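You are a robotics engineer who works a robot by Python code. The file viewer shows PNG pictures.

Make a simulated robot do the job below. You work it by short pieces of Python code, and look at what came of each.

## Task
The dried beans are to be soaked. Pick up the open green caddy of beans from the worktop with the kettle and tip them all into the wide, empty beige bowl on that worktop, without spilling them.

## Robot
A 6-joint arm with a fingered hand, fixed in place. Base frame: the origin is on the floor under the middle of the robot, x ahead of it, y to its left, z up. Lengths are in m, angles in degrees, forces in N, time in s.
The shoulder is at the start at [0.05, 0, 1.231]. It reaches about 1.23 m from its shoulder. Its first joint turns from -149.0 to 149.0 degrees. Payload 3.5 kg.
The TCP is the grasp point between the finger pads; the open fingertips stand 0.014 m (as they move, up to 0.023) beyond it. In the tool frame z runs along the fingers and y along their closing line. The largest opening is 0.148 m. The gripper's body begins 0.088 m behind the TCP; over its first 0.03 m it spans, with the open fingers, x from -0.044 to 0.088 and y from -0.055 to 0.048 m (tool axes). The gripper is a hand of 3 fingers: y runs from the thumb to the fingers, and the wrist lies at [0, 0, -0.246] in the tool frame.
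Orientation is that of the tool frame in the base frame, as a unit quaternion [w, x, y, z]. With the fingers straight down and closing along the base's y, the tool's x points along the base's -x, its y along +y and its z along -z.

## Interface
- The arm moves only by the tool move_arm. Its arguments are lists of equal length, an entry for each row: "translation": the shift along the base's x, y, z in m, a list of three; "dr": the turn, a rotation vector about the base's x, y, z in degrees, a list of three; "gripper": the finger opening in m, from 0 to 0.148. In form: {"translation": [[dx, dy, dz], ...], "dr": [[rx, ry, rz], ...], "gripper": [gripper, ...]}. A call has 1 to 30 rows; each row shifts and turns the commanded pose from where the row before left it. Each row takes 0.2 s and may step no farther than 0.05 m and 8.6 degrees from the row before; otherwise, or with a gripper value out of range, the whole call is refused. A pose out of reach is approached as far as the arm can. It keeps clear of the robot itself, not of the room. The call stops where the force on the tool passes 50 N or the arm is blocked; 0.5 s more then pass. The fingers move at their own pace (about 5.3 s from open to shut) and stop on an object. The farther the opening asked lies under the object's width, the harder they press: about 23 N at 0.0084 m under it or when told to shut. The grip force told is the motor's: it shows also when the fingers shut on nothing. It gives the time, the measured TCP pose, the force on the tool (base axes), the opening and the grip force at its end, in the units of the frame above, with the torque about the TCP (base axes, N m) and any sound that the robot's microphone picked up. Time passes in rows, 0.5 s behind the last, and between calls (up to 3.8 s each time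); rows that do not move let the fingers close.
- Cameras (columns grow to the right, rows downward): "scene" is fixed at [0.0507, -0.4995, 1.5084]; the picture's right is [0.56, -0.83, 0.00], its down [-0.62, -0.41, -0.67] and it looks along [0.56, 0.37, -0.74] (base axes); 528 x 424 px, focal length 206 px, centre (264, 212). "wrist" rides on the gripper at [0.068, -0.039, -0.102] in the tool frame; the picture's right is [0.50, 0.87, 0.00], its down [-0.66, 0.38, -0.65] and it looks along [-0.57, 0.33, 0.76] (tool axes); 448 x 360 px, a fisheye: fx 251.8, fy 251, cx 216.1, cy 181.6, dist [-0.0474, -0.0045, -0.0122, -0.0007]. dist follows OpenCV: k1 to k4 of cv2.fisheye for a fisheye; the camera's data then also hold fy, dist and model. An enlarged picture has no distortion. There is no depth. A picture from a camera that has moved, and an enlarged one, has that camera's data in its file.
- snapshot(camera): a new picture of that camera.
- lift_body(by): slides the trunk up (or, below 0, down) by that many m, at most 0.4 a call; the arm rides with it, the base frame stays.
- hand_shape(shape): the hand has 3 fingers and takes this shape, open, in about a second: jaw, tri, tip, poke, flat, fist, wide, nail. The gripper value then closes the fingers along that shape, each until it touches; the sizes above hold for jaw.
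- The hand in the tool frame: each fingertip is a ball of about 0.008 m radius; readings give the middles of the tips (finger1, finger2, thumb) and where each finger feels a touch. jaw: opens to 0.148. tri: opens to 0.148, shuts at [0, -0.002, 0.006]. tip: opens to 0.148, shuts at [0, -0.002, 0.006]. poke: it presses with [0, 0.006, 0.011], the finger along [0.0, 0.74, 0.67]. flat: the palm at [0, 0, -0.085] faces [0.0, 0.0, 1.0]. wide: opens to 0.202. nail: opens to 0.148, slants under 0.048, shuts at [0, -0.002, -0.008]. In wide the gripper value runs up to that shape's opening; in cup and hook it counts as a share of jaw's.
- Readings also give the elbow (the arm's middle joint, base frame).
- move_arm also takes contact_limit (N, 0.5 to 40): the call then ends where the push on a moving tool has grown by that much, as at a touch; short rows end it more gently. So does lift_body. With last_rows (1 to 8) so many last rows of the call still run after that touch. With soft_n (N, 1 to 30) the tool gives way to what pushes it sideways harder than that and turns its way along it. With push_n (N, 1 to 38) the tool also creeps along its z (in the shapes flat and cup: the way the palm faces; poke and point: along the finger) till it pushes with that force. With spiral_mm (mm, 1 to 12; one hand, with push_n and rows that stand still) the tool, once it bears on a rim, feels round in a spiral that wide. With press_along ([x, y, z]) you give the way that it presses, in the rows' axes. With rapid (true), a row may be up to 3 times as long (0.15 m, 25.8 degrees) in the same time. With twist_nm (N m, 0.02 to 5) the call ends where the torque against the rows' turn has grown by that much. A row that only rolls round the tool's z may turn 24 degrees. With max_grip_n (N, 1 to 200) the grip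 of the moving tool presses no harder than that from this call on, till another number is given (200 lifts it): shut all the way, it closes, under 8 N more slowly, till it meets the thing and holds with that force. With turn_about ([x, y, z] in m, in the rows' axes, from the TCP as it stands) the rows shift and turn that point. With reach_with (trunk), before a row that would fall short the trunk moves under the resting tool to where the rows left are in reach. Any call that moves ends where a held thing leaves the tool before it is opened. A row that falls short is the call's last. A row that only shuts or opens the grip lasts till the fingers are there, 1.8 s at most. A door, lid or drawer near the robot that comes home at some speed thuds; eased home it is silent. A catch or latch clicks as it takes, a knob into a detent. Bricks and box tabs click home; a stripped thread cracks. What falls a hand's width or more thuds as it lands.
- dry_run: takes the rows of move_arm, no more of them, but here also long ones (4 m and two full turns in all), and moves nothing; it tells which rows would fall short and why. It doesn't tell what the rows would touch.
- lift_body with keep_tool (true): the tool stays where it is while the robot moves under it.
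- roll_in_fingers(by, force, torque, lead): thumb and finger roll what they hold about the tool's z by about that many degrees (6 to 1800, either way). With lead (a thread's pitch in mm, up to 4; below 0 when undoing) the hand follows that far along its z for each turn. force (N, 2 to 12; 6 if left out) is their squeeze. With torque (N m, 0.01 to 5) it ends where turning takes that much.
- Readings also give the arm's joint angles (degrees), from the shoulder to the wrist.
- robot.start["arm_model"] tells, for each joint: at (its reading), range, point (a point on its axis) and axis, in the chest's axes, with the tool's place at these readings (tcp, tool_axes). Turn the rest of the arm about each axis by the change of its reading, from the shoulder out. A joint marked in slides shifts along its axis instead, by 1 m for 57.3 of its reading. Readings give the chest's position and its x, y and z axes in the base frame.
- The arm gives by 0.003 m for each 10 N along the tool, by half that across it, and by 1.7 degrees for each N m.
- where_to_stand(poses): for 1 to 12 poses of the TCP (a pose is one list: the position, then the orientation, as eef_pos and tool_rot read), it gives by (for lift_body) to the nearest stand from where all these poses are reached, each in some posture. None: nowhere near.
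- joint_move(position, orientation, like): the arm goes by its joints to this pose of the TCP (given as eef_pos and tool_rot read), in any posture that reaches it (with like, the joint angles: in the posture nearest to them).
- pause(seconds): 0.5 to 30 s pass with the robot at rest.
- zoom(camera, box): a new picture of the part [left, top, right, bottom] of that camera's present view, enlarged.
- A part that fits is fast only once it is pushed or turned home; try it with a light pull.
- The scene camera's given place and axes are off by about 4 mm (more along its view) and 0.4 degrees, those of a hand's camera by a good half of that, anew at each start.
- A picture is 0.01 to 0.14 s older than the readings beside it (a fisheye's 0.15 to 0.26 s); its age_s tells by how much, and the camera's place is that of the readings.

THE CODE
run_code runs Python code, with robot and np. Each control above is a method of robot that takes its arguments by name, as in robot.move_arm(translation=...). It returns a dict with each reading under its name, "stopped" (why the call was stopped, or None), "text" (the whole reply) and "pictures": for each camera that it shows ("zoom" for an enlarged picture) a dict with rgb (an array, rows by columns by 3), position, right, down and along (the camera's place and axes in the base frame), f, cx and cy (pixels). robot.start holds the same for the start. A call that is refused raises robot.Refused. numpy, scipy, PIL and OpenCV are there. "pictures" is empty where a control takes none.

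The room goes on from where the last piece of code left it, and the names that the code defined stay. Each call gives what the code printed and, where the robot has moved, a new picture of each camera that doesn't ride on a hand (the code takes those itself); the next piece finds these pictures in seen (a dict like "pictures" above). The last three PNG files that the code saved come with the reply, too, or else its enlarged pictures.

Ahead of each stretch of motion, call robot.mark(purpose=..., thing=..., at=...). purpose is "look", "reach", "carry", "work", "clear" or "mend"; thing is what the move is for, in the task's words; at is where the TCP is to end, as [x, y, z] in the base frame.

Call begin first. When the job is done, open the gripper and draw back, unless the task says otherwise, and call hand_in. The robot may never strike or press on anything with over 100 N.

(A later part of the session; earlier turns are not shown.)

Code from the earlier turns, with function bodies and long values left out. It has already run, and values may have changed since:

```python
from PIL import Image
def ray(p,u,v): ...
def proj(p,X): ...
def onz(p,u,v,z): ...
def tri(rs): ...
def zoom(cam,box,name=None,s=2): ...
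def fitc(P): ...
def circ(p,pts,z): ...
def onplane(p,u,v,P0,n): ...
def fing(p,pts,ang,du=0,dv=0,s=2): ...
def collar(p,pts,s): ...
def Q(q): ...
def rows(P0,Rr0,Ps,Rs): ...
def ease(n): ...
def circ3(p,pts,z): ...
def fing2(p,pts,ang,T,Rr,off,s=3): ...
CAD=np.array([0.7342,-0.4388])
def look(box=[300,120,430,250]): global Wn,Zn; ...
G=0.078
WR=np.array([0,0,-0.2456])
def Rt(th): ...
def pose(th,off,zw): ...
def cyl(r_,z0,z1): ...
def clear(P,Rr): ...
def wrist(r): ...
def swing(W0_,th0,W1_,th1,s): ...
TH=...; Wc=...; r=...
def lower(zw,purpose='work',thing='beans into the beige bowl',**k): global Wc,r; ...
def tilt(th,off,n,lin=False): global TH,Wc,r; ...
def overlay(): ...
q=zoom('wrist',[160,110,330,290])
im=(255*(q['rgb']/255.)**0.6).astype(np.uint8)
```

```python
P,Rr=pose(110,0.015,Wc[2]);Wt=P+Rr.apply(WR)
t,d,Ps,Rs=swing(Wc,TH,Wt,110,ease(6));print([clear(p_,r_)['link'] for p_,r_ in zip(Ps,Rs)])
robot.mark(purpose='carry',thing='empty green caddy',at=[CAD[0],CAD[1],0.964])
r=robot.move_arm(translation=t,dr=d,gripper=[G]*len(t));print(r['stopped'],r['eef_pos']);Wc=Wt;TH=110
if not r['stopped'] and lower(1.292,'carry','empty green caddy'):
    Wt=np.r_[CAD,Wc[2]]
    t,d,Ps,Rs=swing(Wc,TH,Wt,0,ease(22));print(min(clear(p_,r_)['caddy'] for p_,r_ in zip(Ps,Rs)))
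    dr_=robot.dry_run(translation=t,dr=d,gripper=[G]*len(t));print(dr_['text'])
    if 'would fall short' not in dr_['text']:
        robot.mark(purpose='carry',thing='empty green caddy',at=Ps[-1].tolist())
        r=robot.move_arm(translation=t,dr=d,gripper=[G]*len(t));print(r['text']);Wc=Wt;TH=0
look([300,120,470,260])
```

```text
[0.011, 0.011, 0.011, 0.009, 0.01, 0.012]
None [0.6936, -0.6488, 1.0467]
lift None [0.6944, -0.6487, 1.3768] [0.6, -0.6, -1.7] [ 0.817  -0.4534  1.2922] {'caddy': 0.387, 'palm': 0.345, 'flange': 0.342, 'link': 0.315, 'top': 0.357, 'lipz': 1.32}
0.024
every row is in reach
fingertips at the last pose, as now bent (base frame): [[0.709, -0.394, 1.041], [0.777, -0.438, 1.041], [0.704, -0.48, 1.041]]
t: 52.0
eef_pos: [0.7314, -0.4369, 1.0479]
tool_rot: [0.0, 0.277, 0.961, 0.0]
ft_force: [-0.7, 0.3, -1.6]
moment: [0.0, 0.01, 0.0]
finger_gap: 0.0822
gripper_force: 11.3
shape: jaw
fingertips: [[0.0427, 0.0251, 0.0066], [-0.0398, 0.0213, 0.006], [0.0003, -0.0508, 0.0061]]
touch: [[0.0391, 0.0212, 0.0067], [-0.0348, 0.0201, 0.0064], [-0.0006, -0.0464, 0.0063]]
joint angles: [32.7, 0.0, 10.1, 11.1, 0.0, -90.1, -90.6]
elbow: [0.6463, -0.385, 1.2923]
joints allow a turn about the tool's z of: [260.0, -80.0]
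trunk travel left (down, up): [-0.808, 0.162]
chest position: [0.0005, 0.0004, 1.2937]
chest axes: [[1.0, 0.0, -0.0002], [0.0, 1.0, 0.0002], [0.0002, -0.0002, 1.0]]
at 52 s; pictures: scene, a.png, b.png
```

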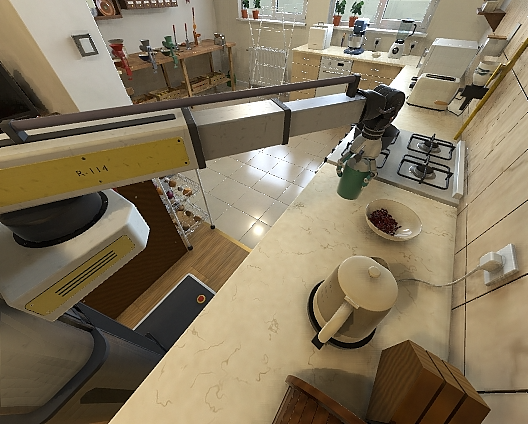

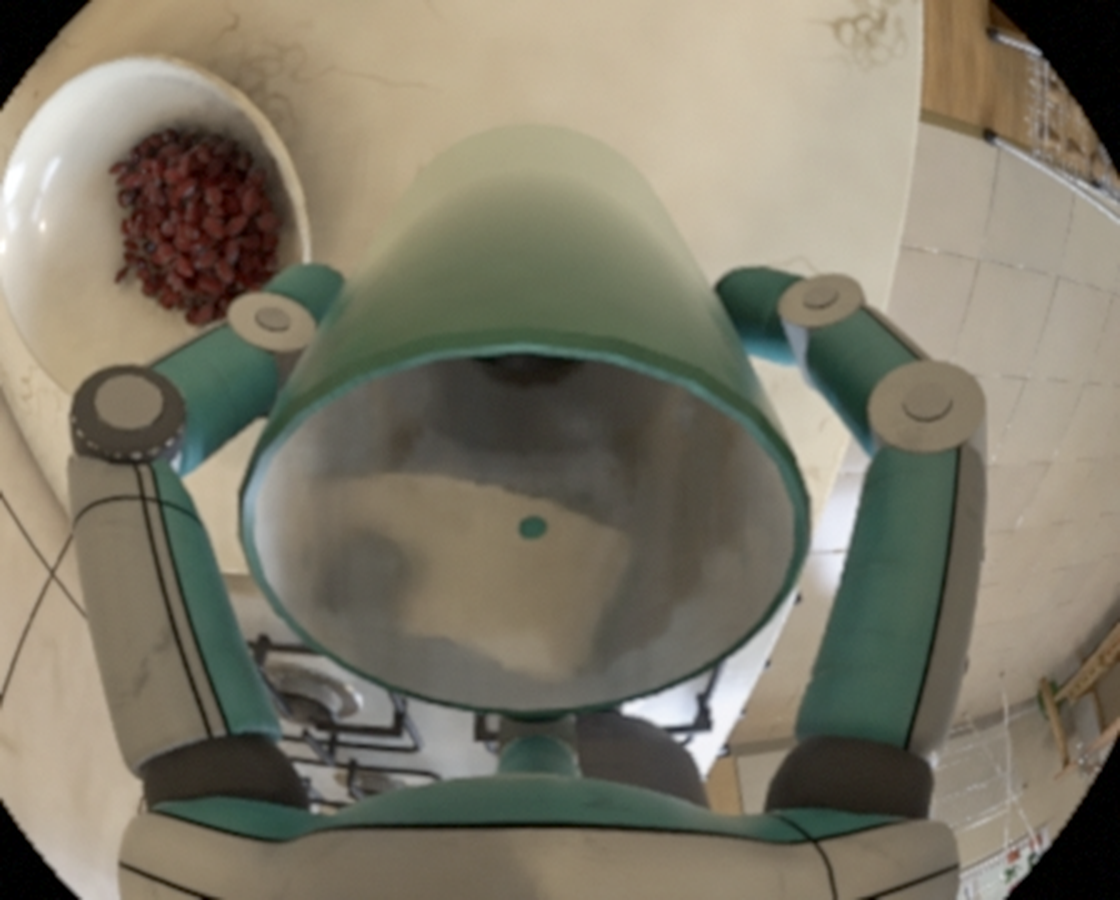

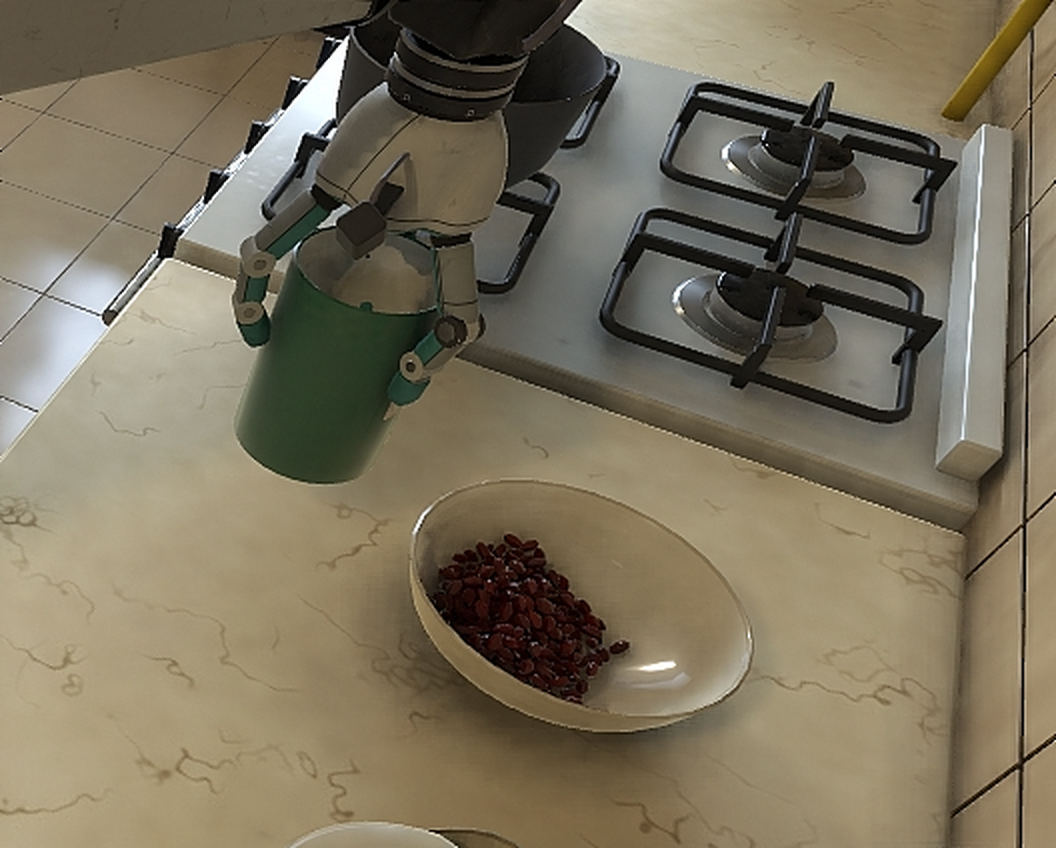

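```python
robot.mark(purpose='carry',thing='empty green caddy',at=[0.732,-0.437,0.9635])
r=robot.lift_body(by=-0.0855,contact_limit=4);print(r['text'])
```

```text
t: 57.8
eef_pos: [0.733, -0.4362, 0.9643]
tool_rot: [0.0, 0.277, 0.961, 0.0]
ft_force: [-0.9, 0.2, -1.3]
moment: [-0.02, -0.03, 0.02]
finger_gap: 0.0822
gripper_force: 12.2
shape: jaw
fingertips: [[0.0417, 0.024, 0.006], [-0.0398, 0.0213, 0.006], [0.0003, -0.052, 0.0055]]
touch: [[0.0387, 0.0209, 0.0063], [-0.0348, 0.0202, 0.007], [0.0003, -0.0459, 0.0055]]
joint angles: [32.6, 0.0, 10.1, 11.1, 0.0, -90.1, -90.6]
elbow: [0.6476, -0.3837, 1.2088]
trunk travel left (down, up): [-0.725, 0.245]
chest position: [0.0011, 0.0003, 1.2122]
chest axes: [[1.0, 0.0, -0.0001], [0.0, 1.0, 0.0001], [0.0001, -0.0001, 1.0]]
stopped: the force on the tool changed by as much as was asked; the commanded pose is now the measured one
at 58 s; pictures: scene
```

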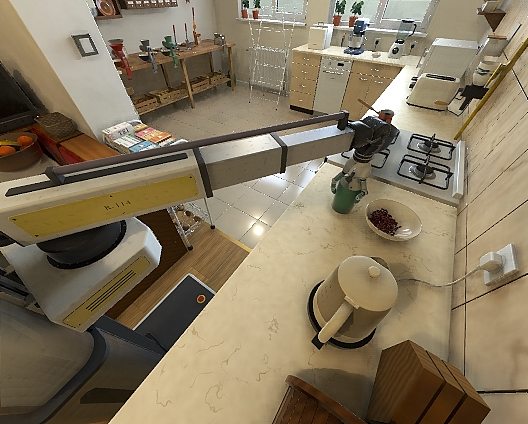

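```python
robot.mark(purpose='clear',thing='empty green caddy',at=[0.733,-0.436,1.144])
r=robot.move_arm(translation=[[0,0,0]],dr=[[0,0,0]],gripper=[0.13]);print(r['text'])
if r['finger_gap']>0.11:
    r=robot.lift_body(by=0.18);print(r['text'])
look([290,130,470,275])
c=proj(Wn,np.r_[CAD,0.97])[0];print(c)
q=zoom('wrist',[int(c[0]-55),int(c[1]-55),int(c[0]+55),int(c[1]+55)])
im=(255*(q['rgb']/255.)**0.6).astype(np.uint8);Image.fromarray(im).resize((896,896),Image.LANCZOS).save('c.png')
```

```text
t: 59.6
eef_pos: [0.731, -0.4371, 0.9646]
tool_rot: [0.0, 0.277, 0.961, 0.0]
ft_force: [-0.3, -0.4, 0.6]
mean force: [0.3, 0.04, 0.3]
moment: [0.02, 0.01, 0.0]
finger_gap: 0.1307
gripper_force: 0.0
shape: jaw
fingertips: [[0.0631, 0.0362, 0.0053], [-0.0626, 0.0373, 0.0059], [0.0003, -0.0729, 0.0061]]
joint angles: [32.6, 0.0, 10.1, 11.1, 0.0, -90.1, -90.6]
elbow: [0.6493, -0.3847, 1.2085]
joints allow a turn about the tool's z of: [260.0, -80.0]
trunk travel left (down, up): [-0.725, 0.245]
chest position: [0.0007, -0.0001, 1.2092]
chest axes: [[1.0, 0.0, 0.0], [0.0, 1.0, 0.0], [0.0, 0.0, 1.0]]
t: 62.2
eef_pos: [0.7319, -0.4357, 1.1435]
tool_rot: [0.0, 0.277, 0.961, 0.0]
ft_force: [0.1, -0.1, -0.2]
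moment: [0.01, -0.02, -0.01]
finger_gap: 0.1308
gripper_force: 0.1
shape: jaw
fingertips: [[0.0631, 0.0362, 0.0053], [-0.0626, 0.0373, 0.0059], [0.0003, -0.0729, 0.0061]]
joint angles: [32.6, 0.0, 10.1, 11.1, 0.0, -90.1, -90.6]
elbow: [0.6473, -0.3846, 1.3908]
trunk travel left (down, up): [-0.905, 0.065]
chest position: [0.0005, -0.0015, 1.3891]
chest axes: [[1.0, 0.0, -0.0001], [0.0, 1.0, 0.0001], [0.0001, -0.0001, 1.0]]
[215.12853018  75.54688441]
at 62 s; pictures: scene, a.png, b.png, c.png
```

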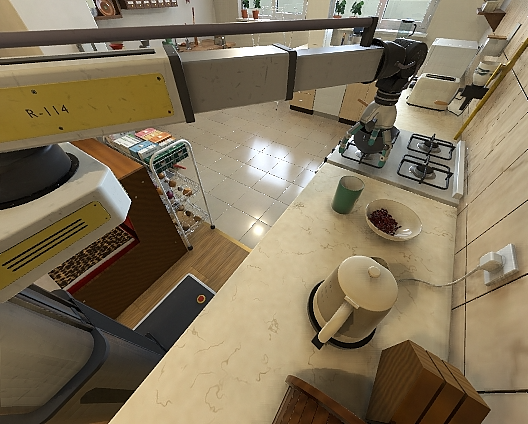

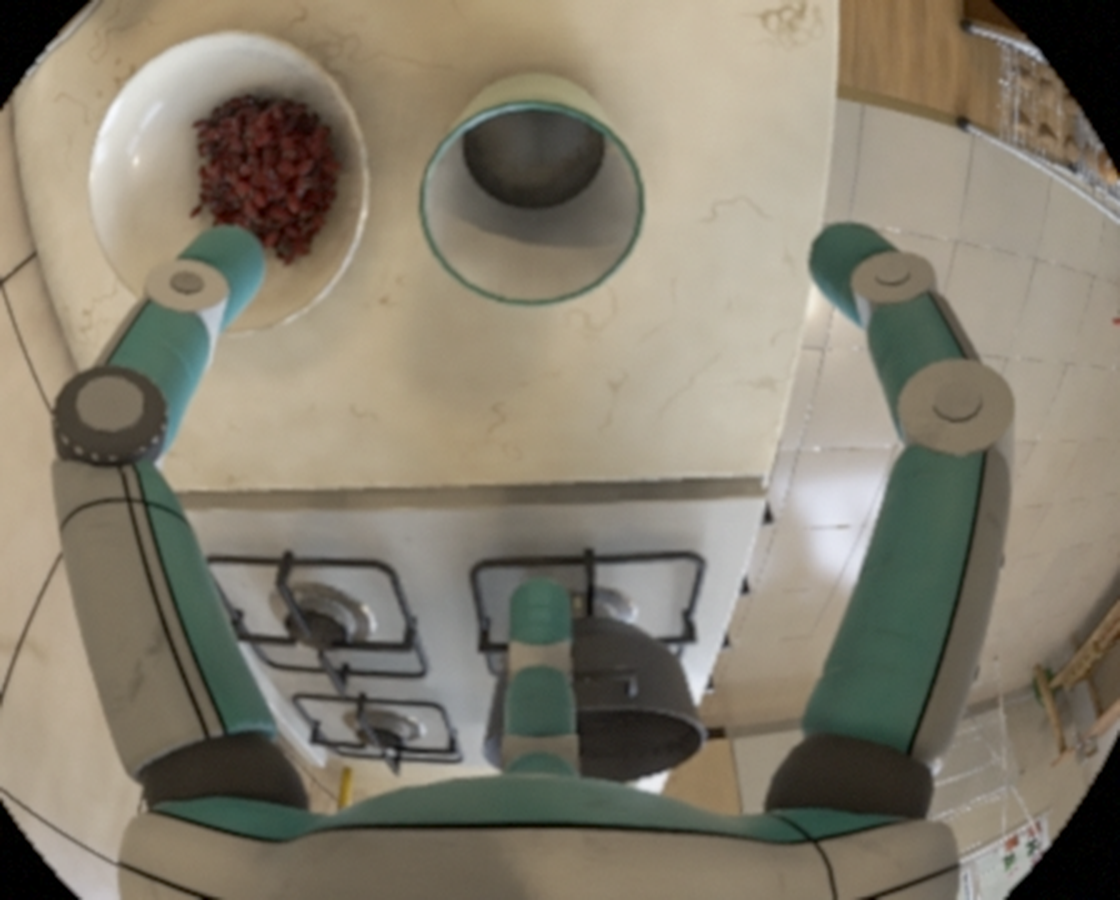

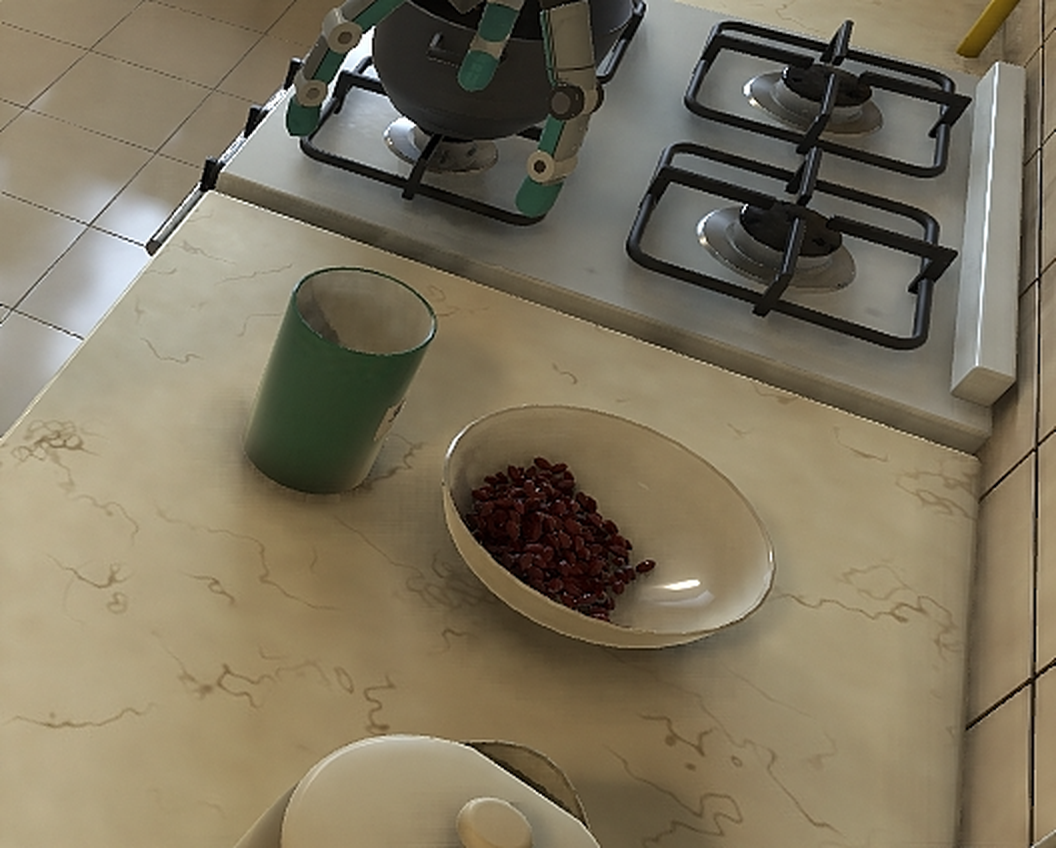

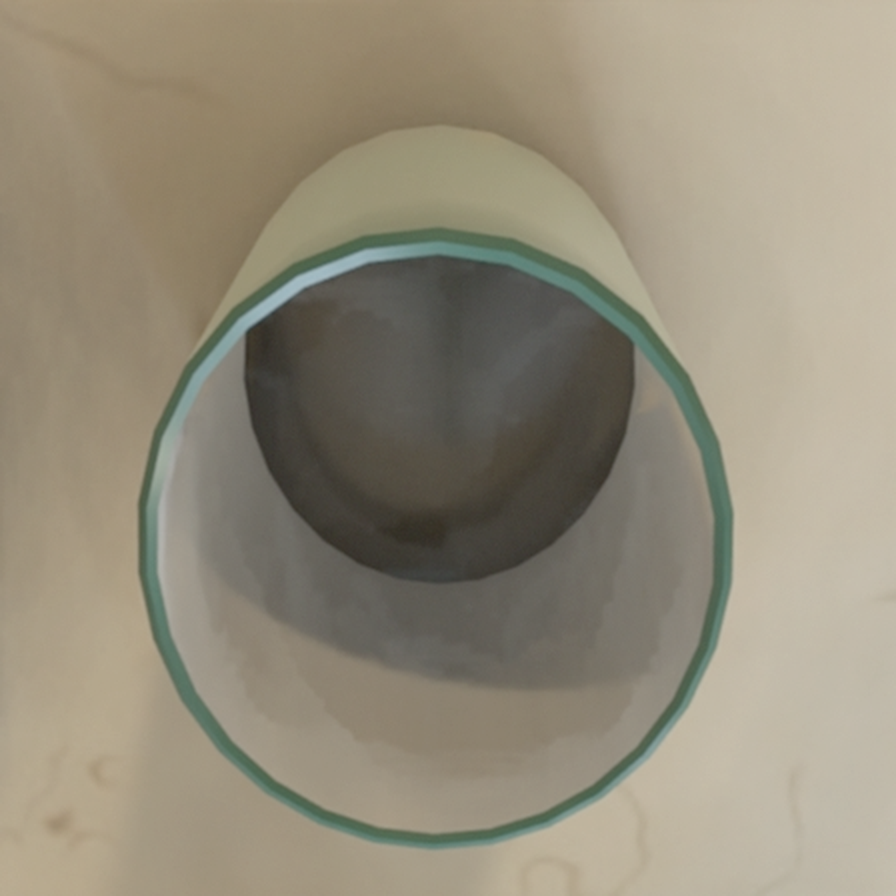

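Request:
hand_in()

```text
Handed in.
```

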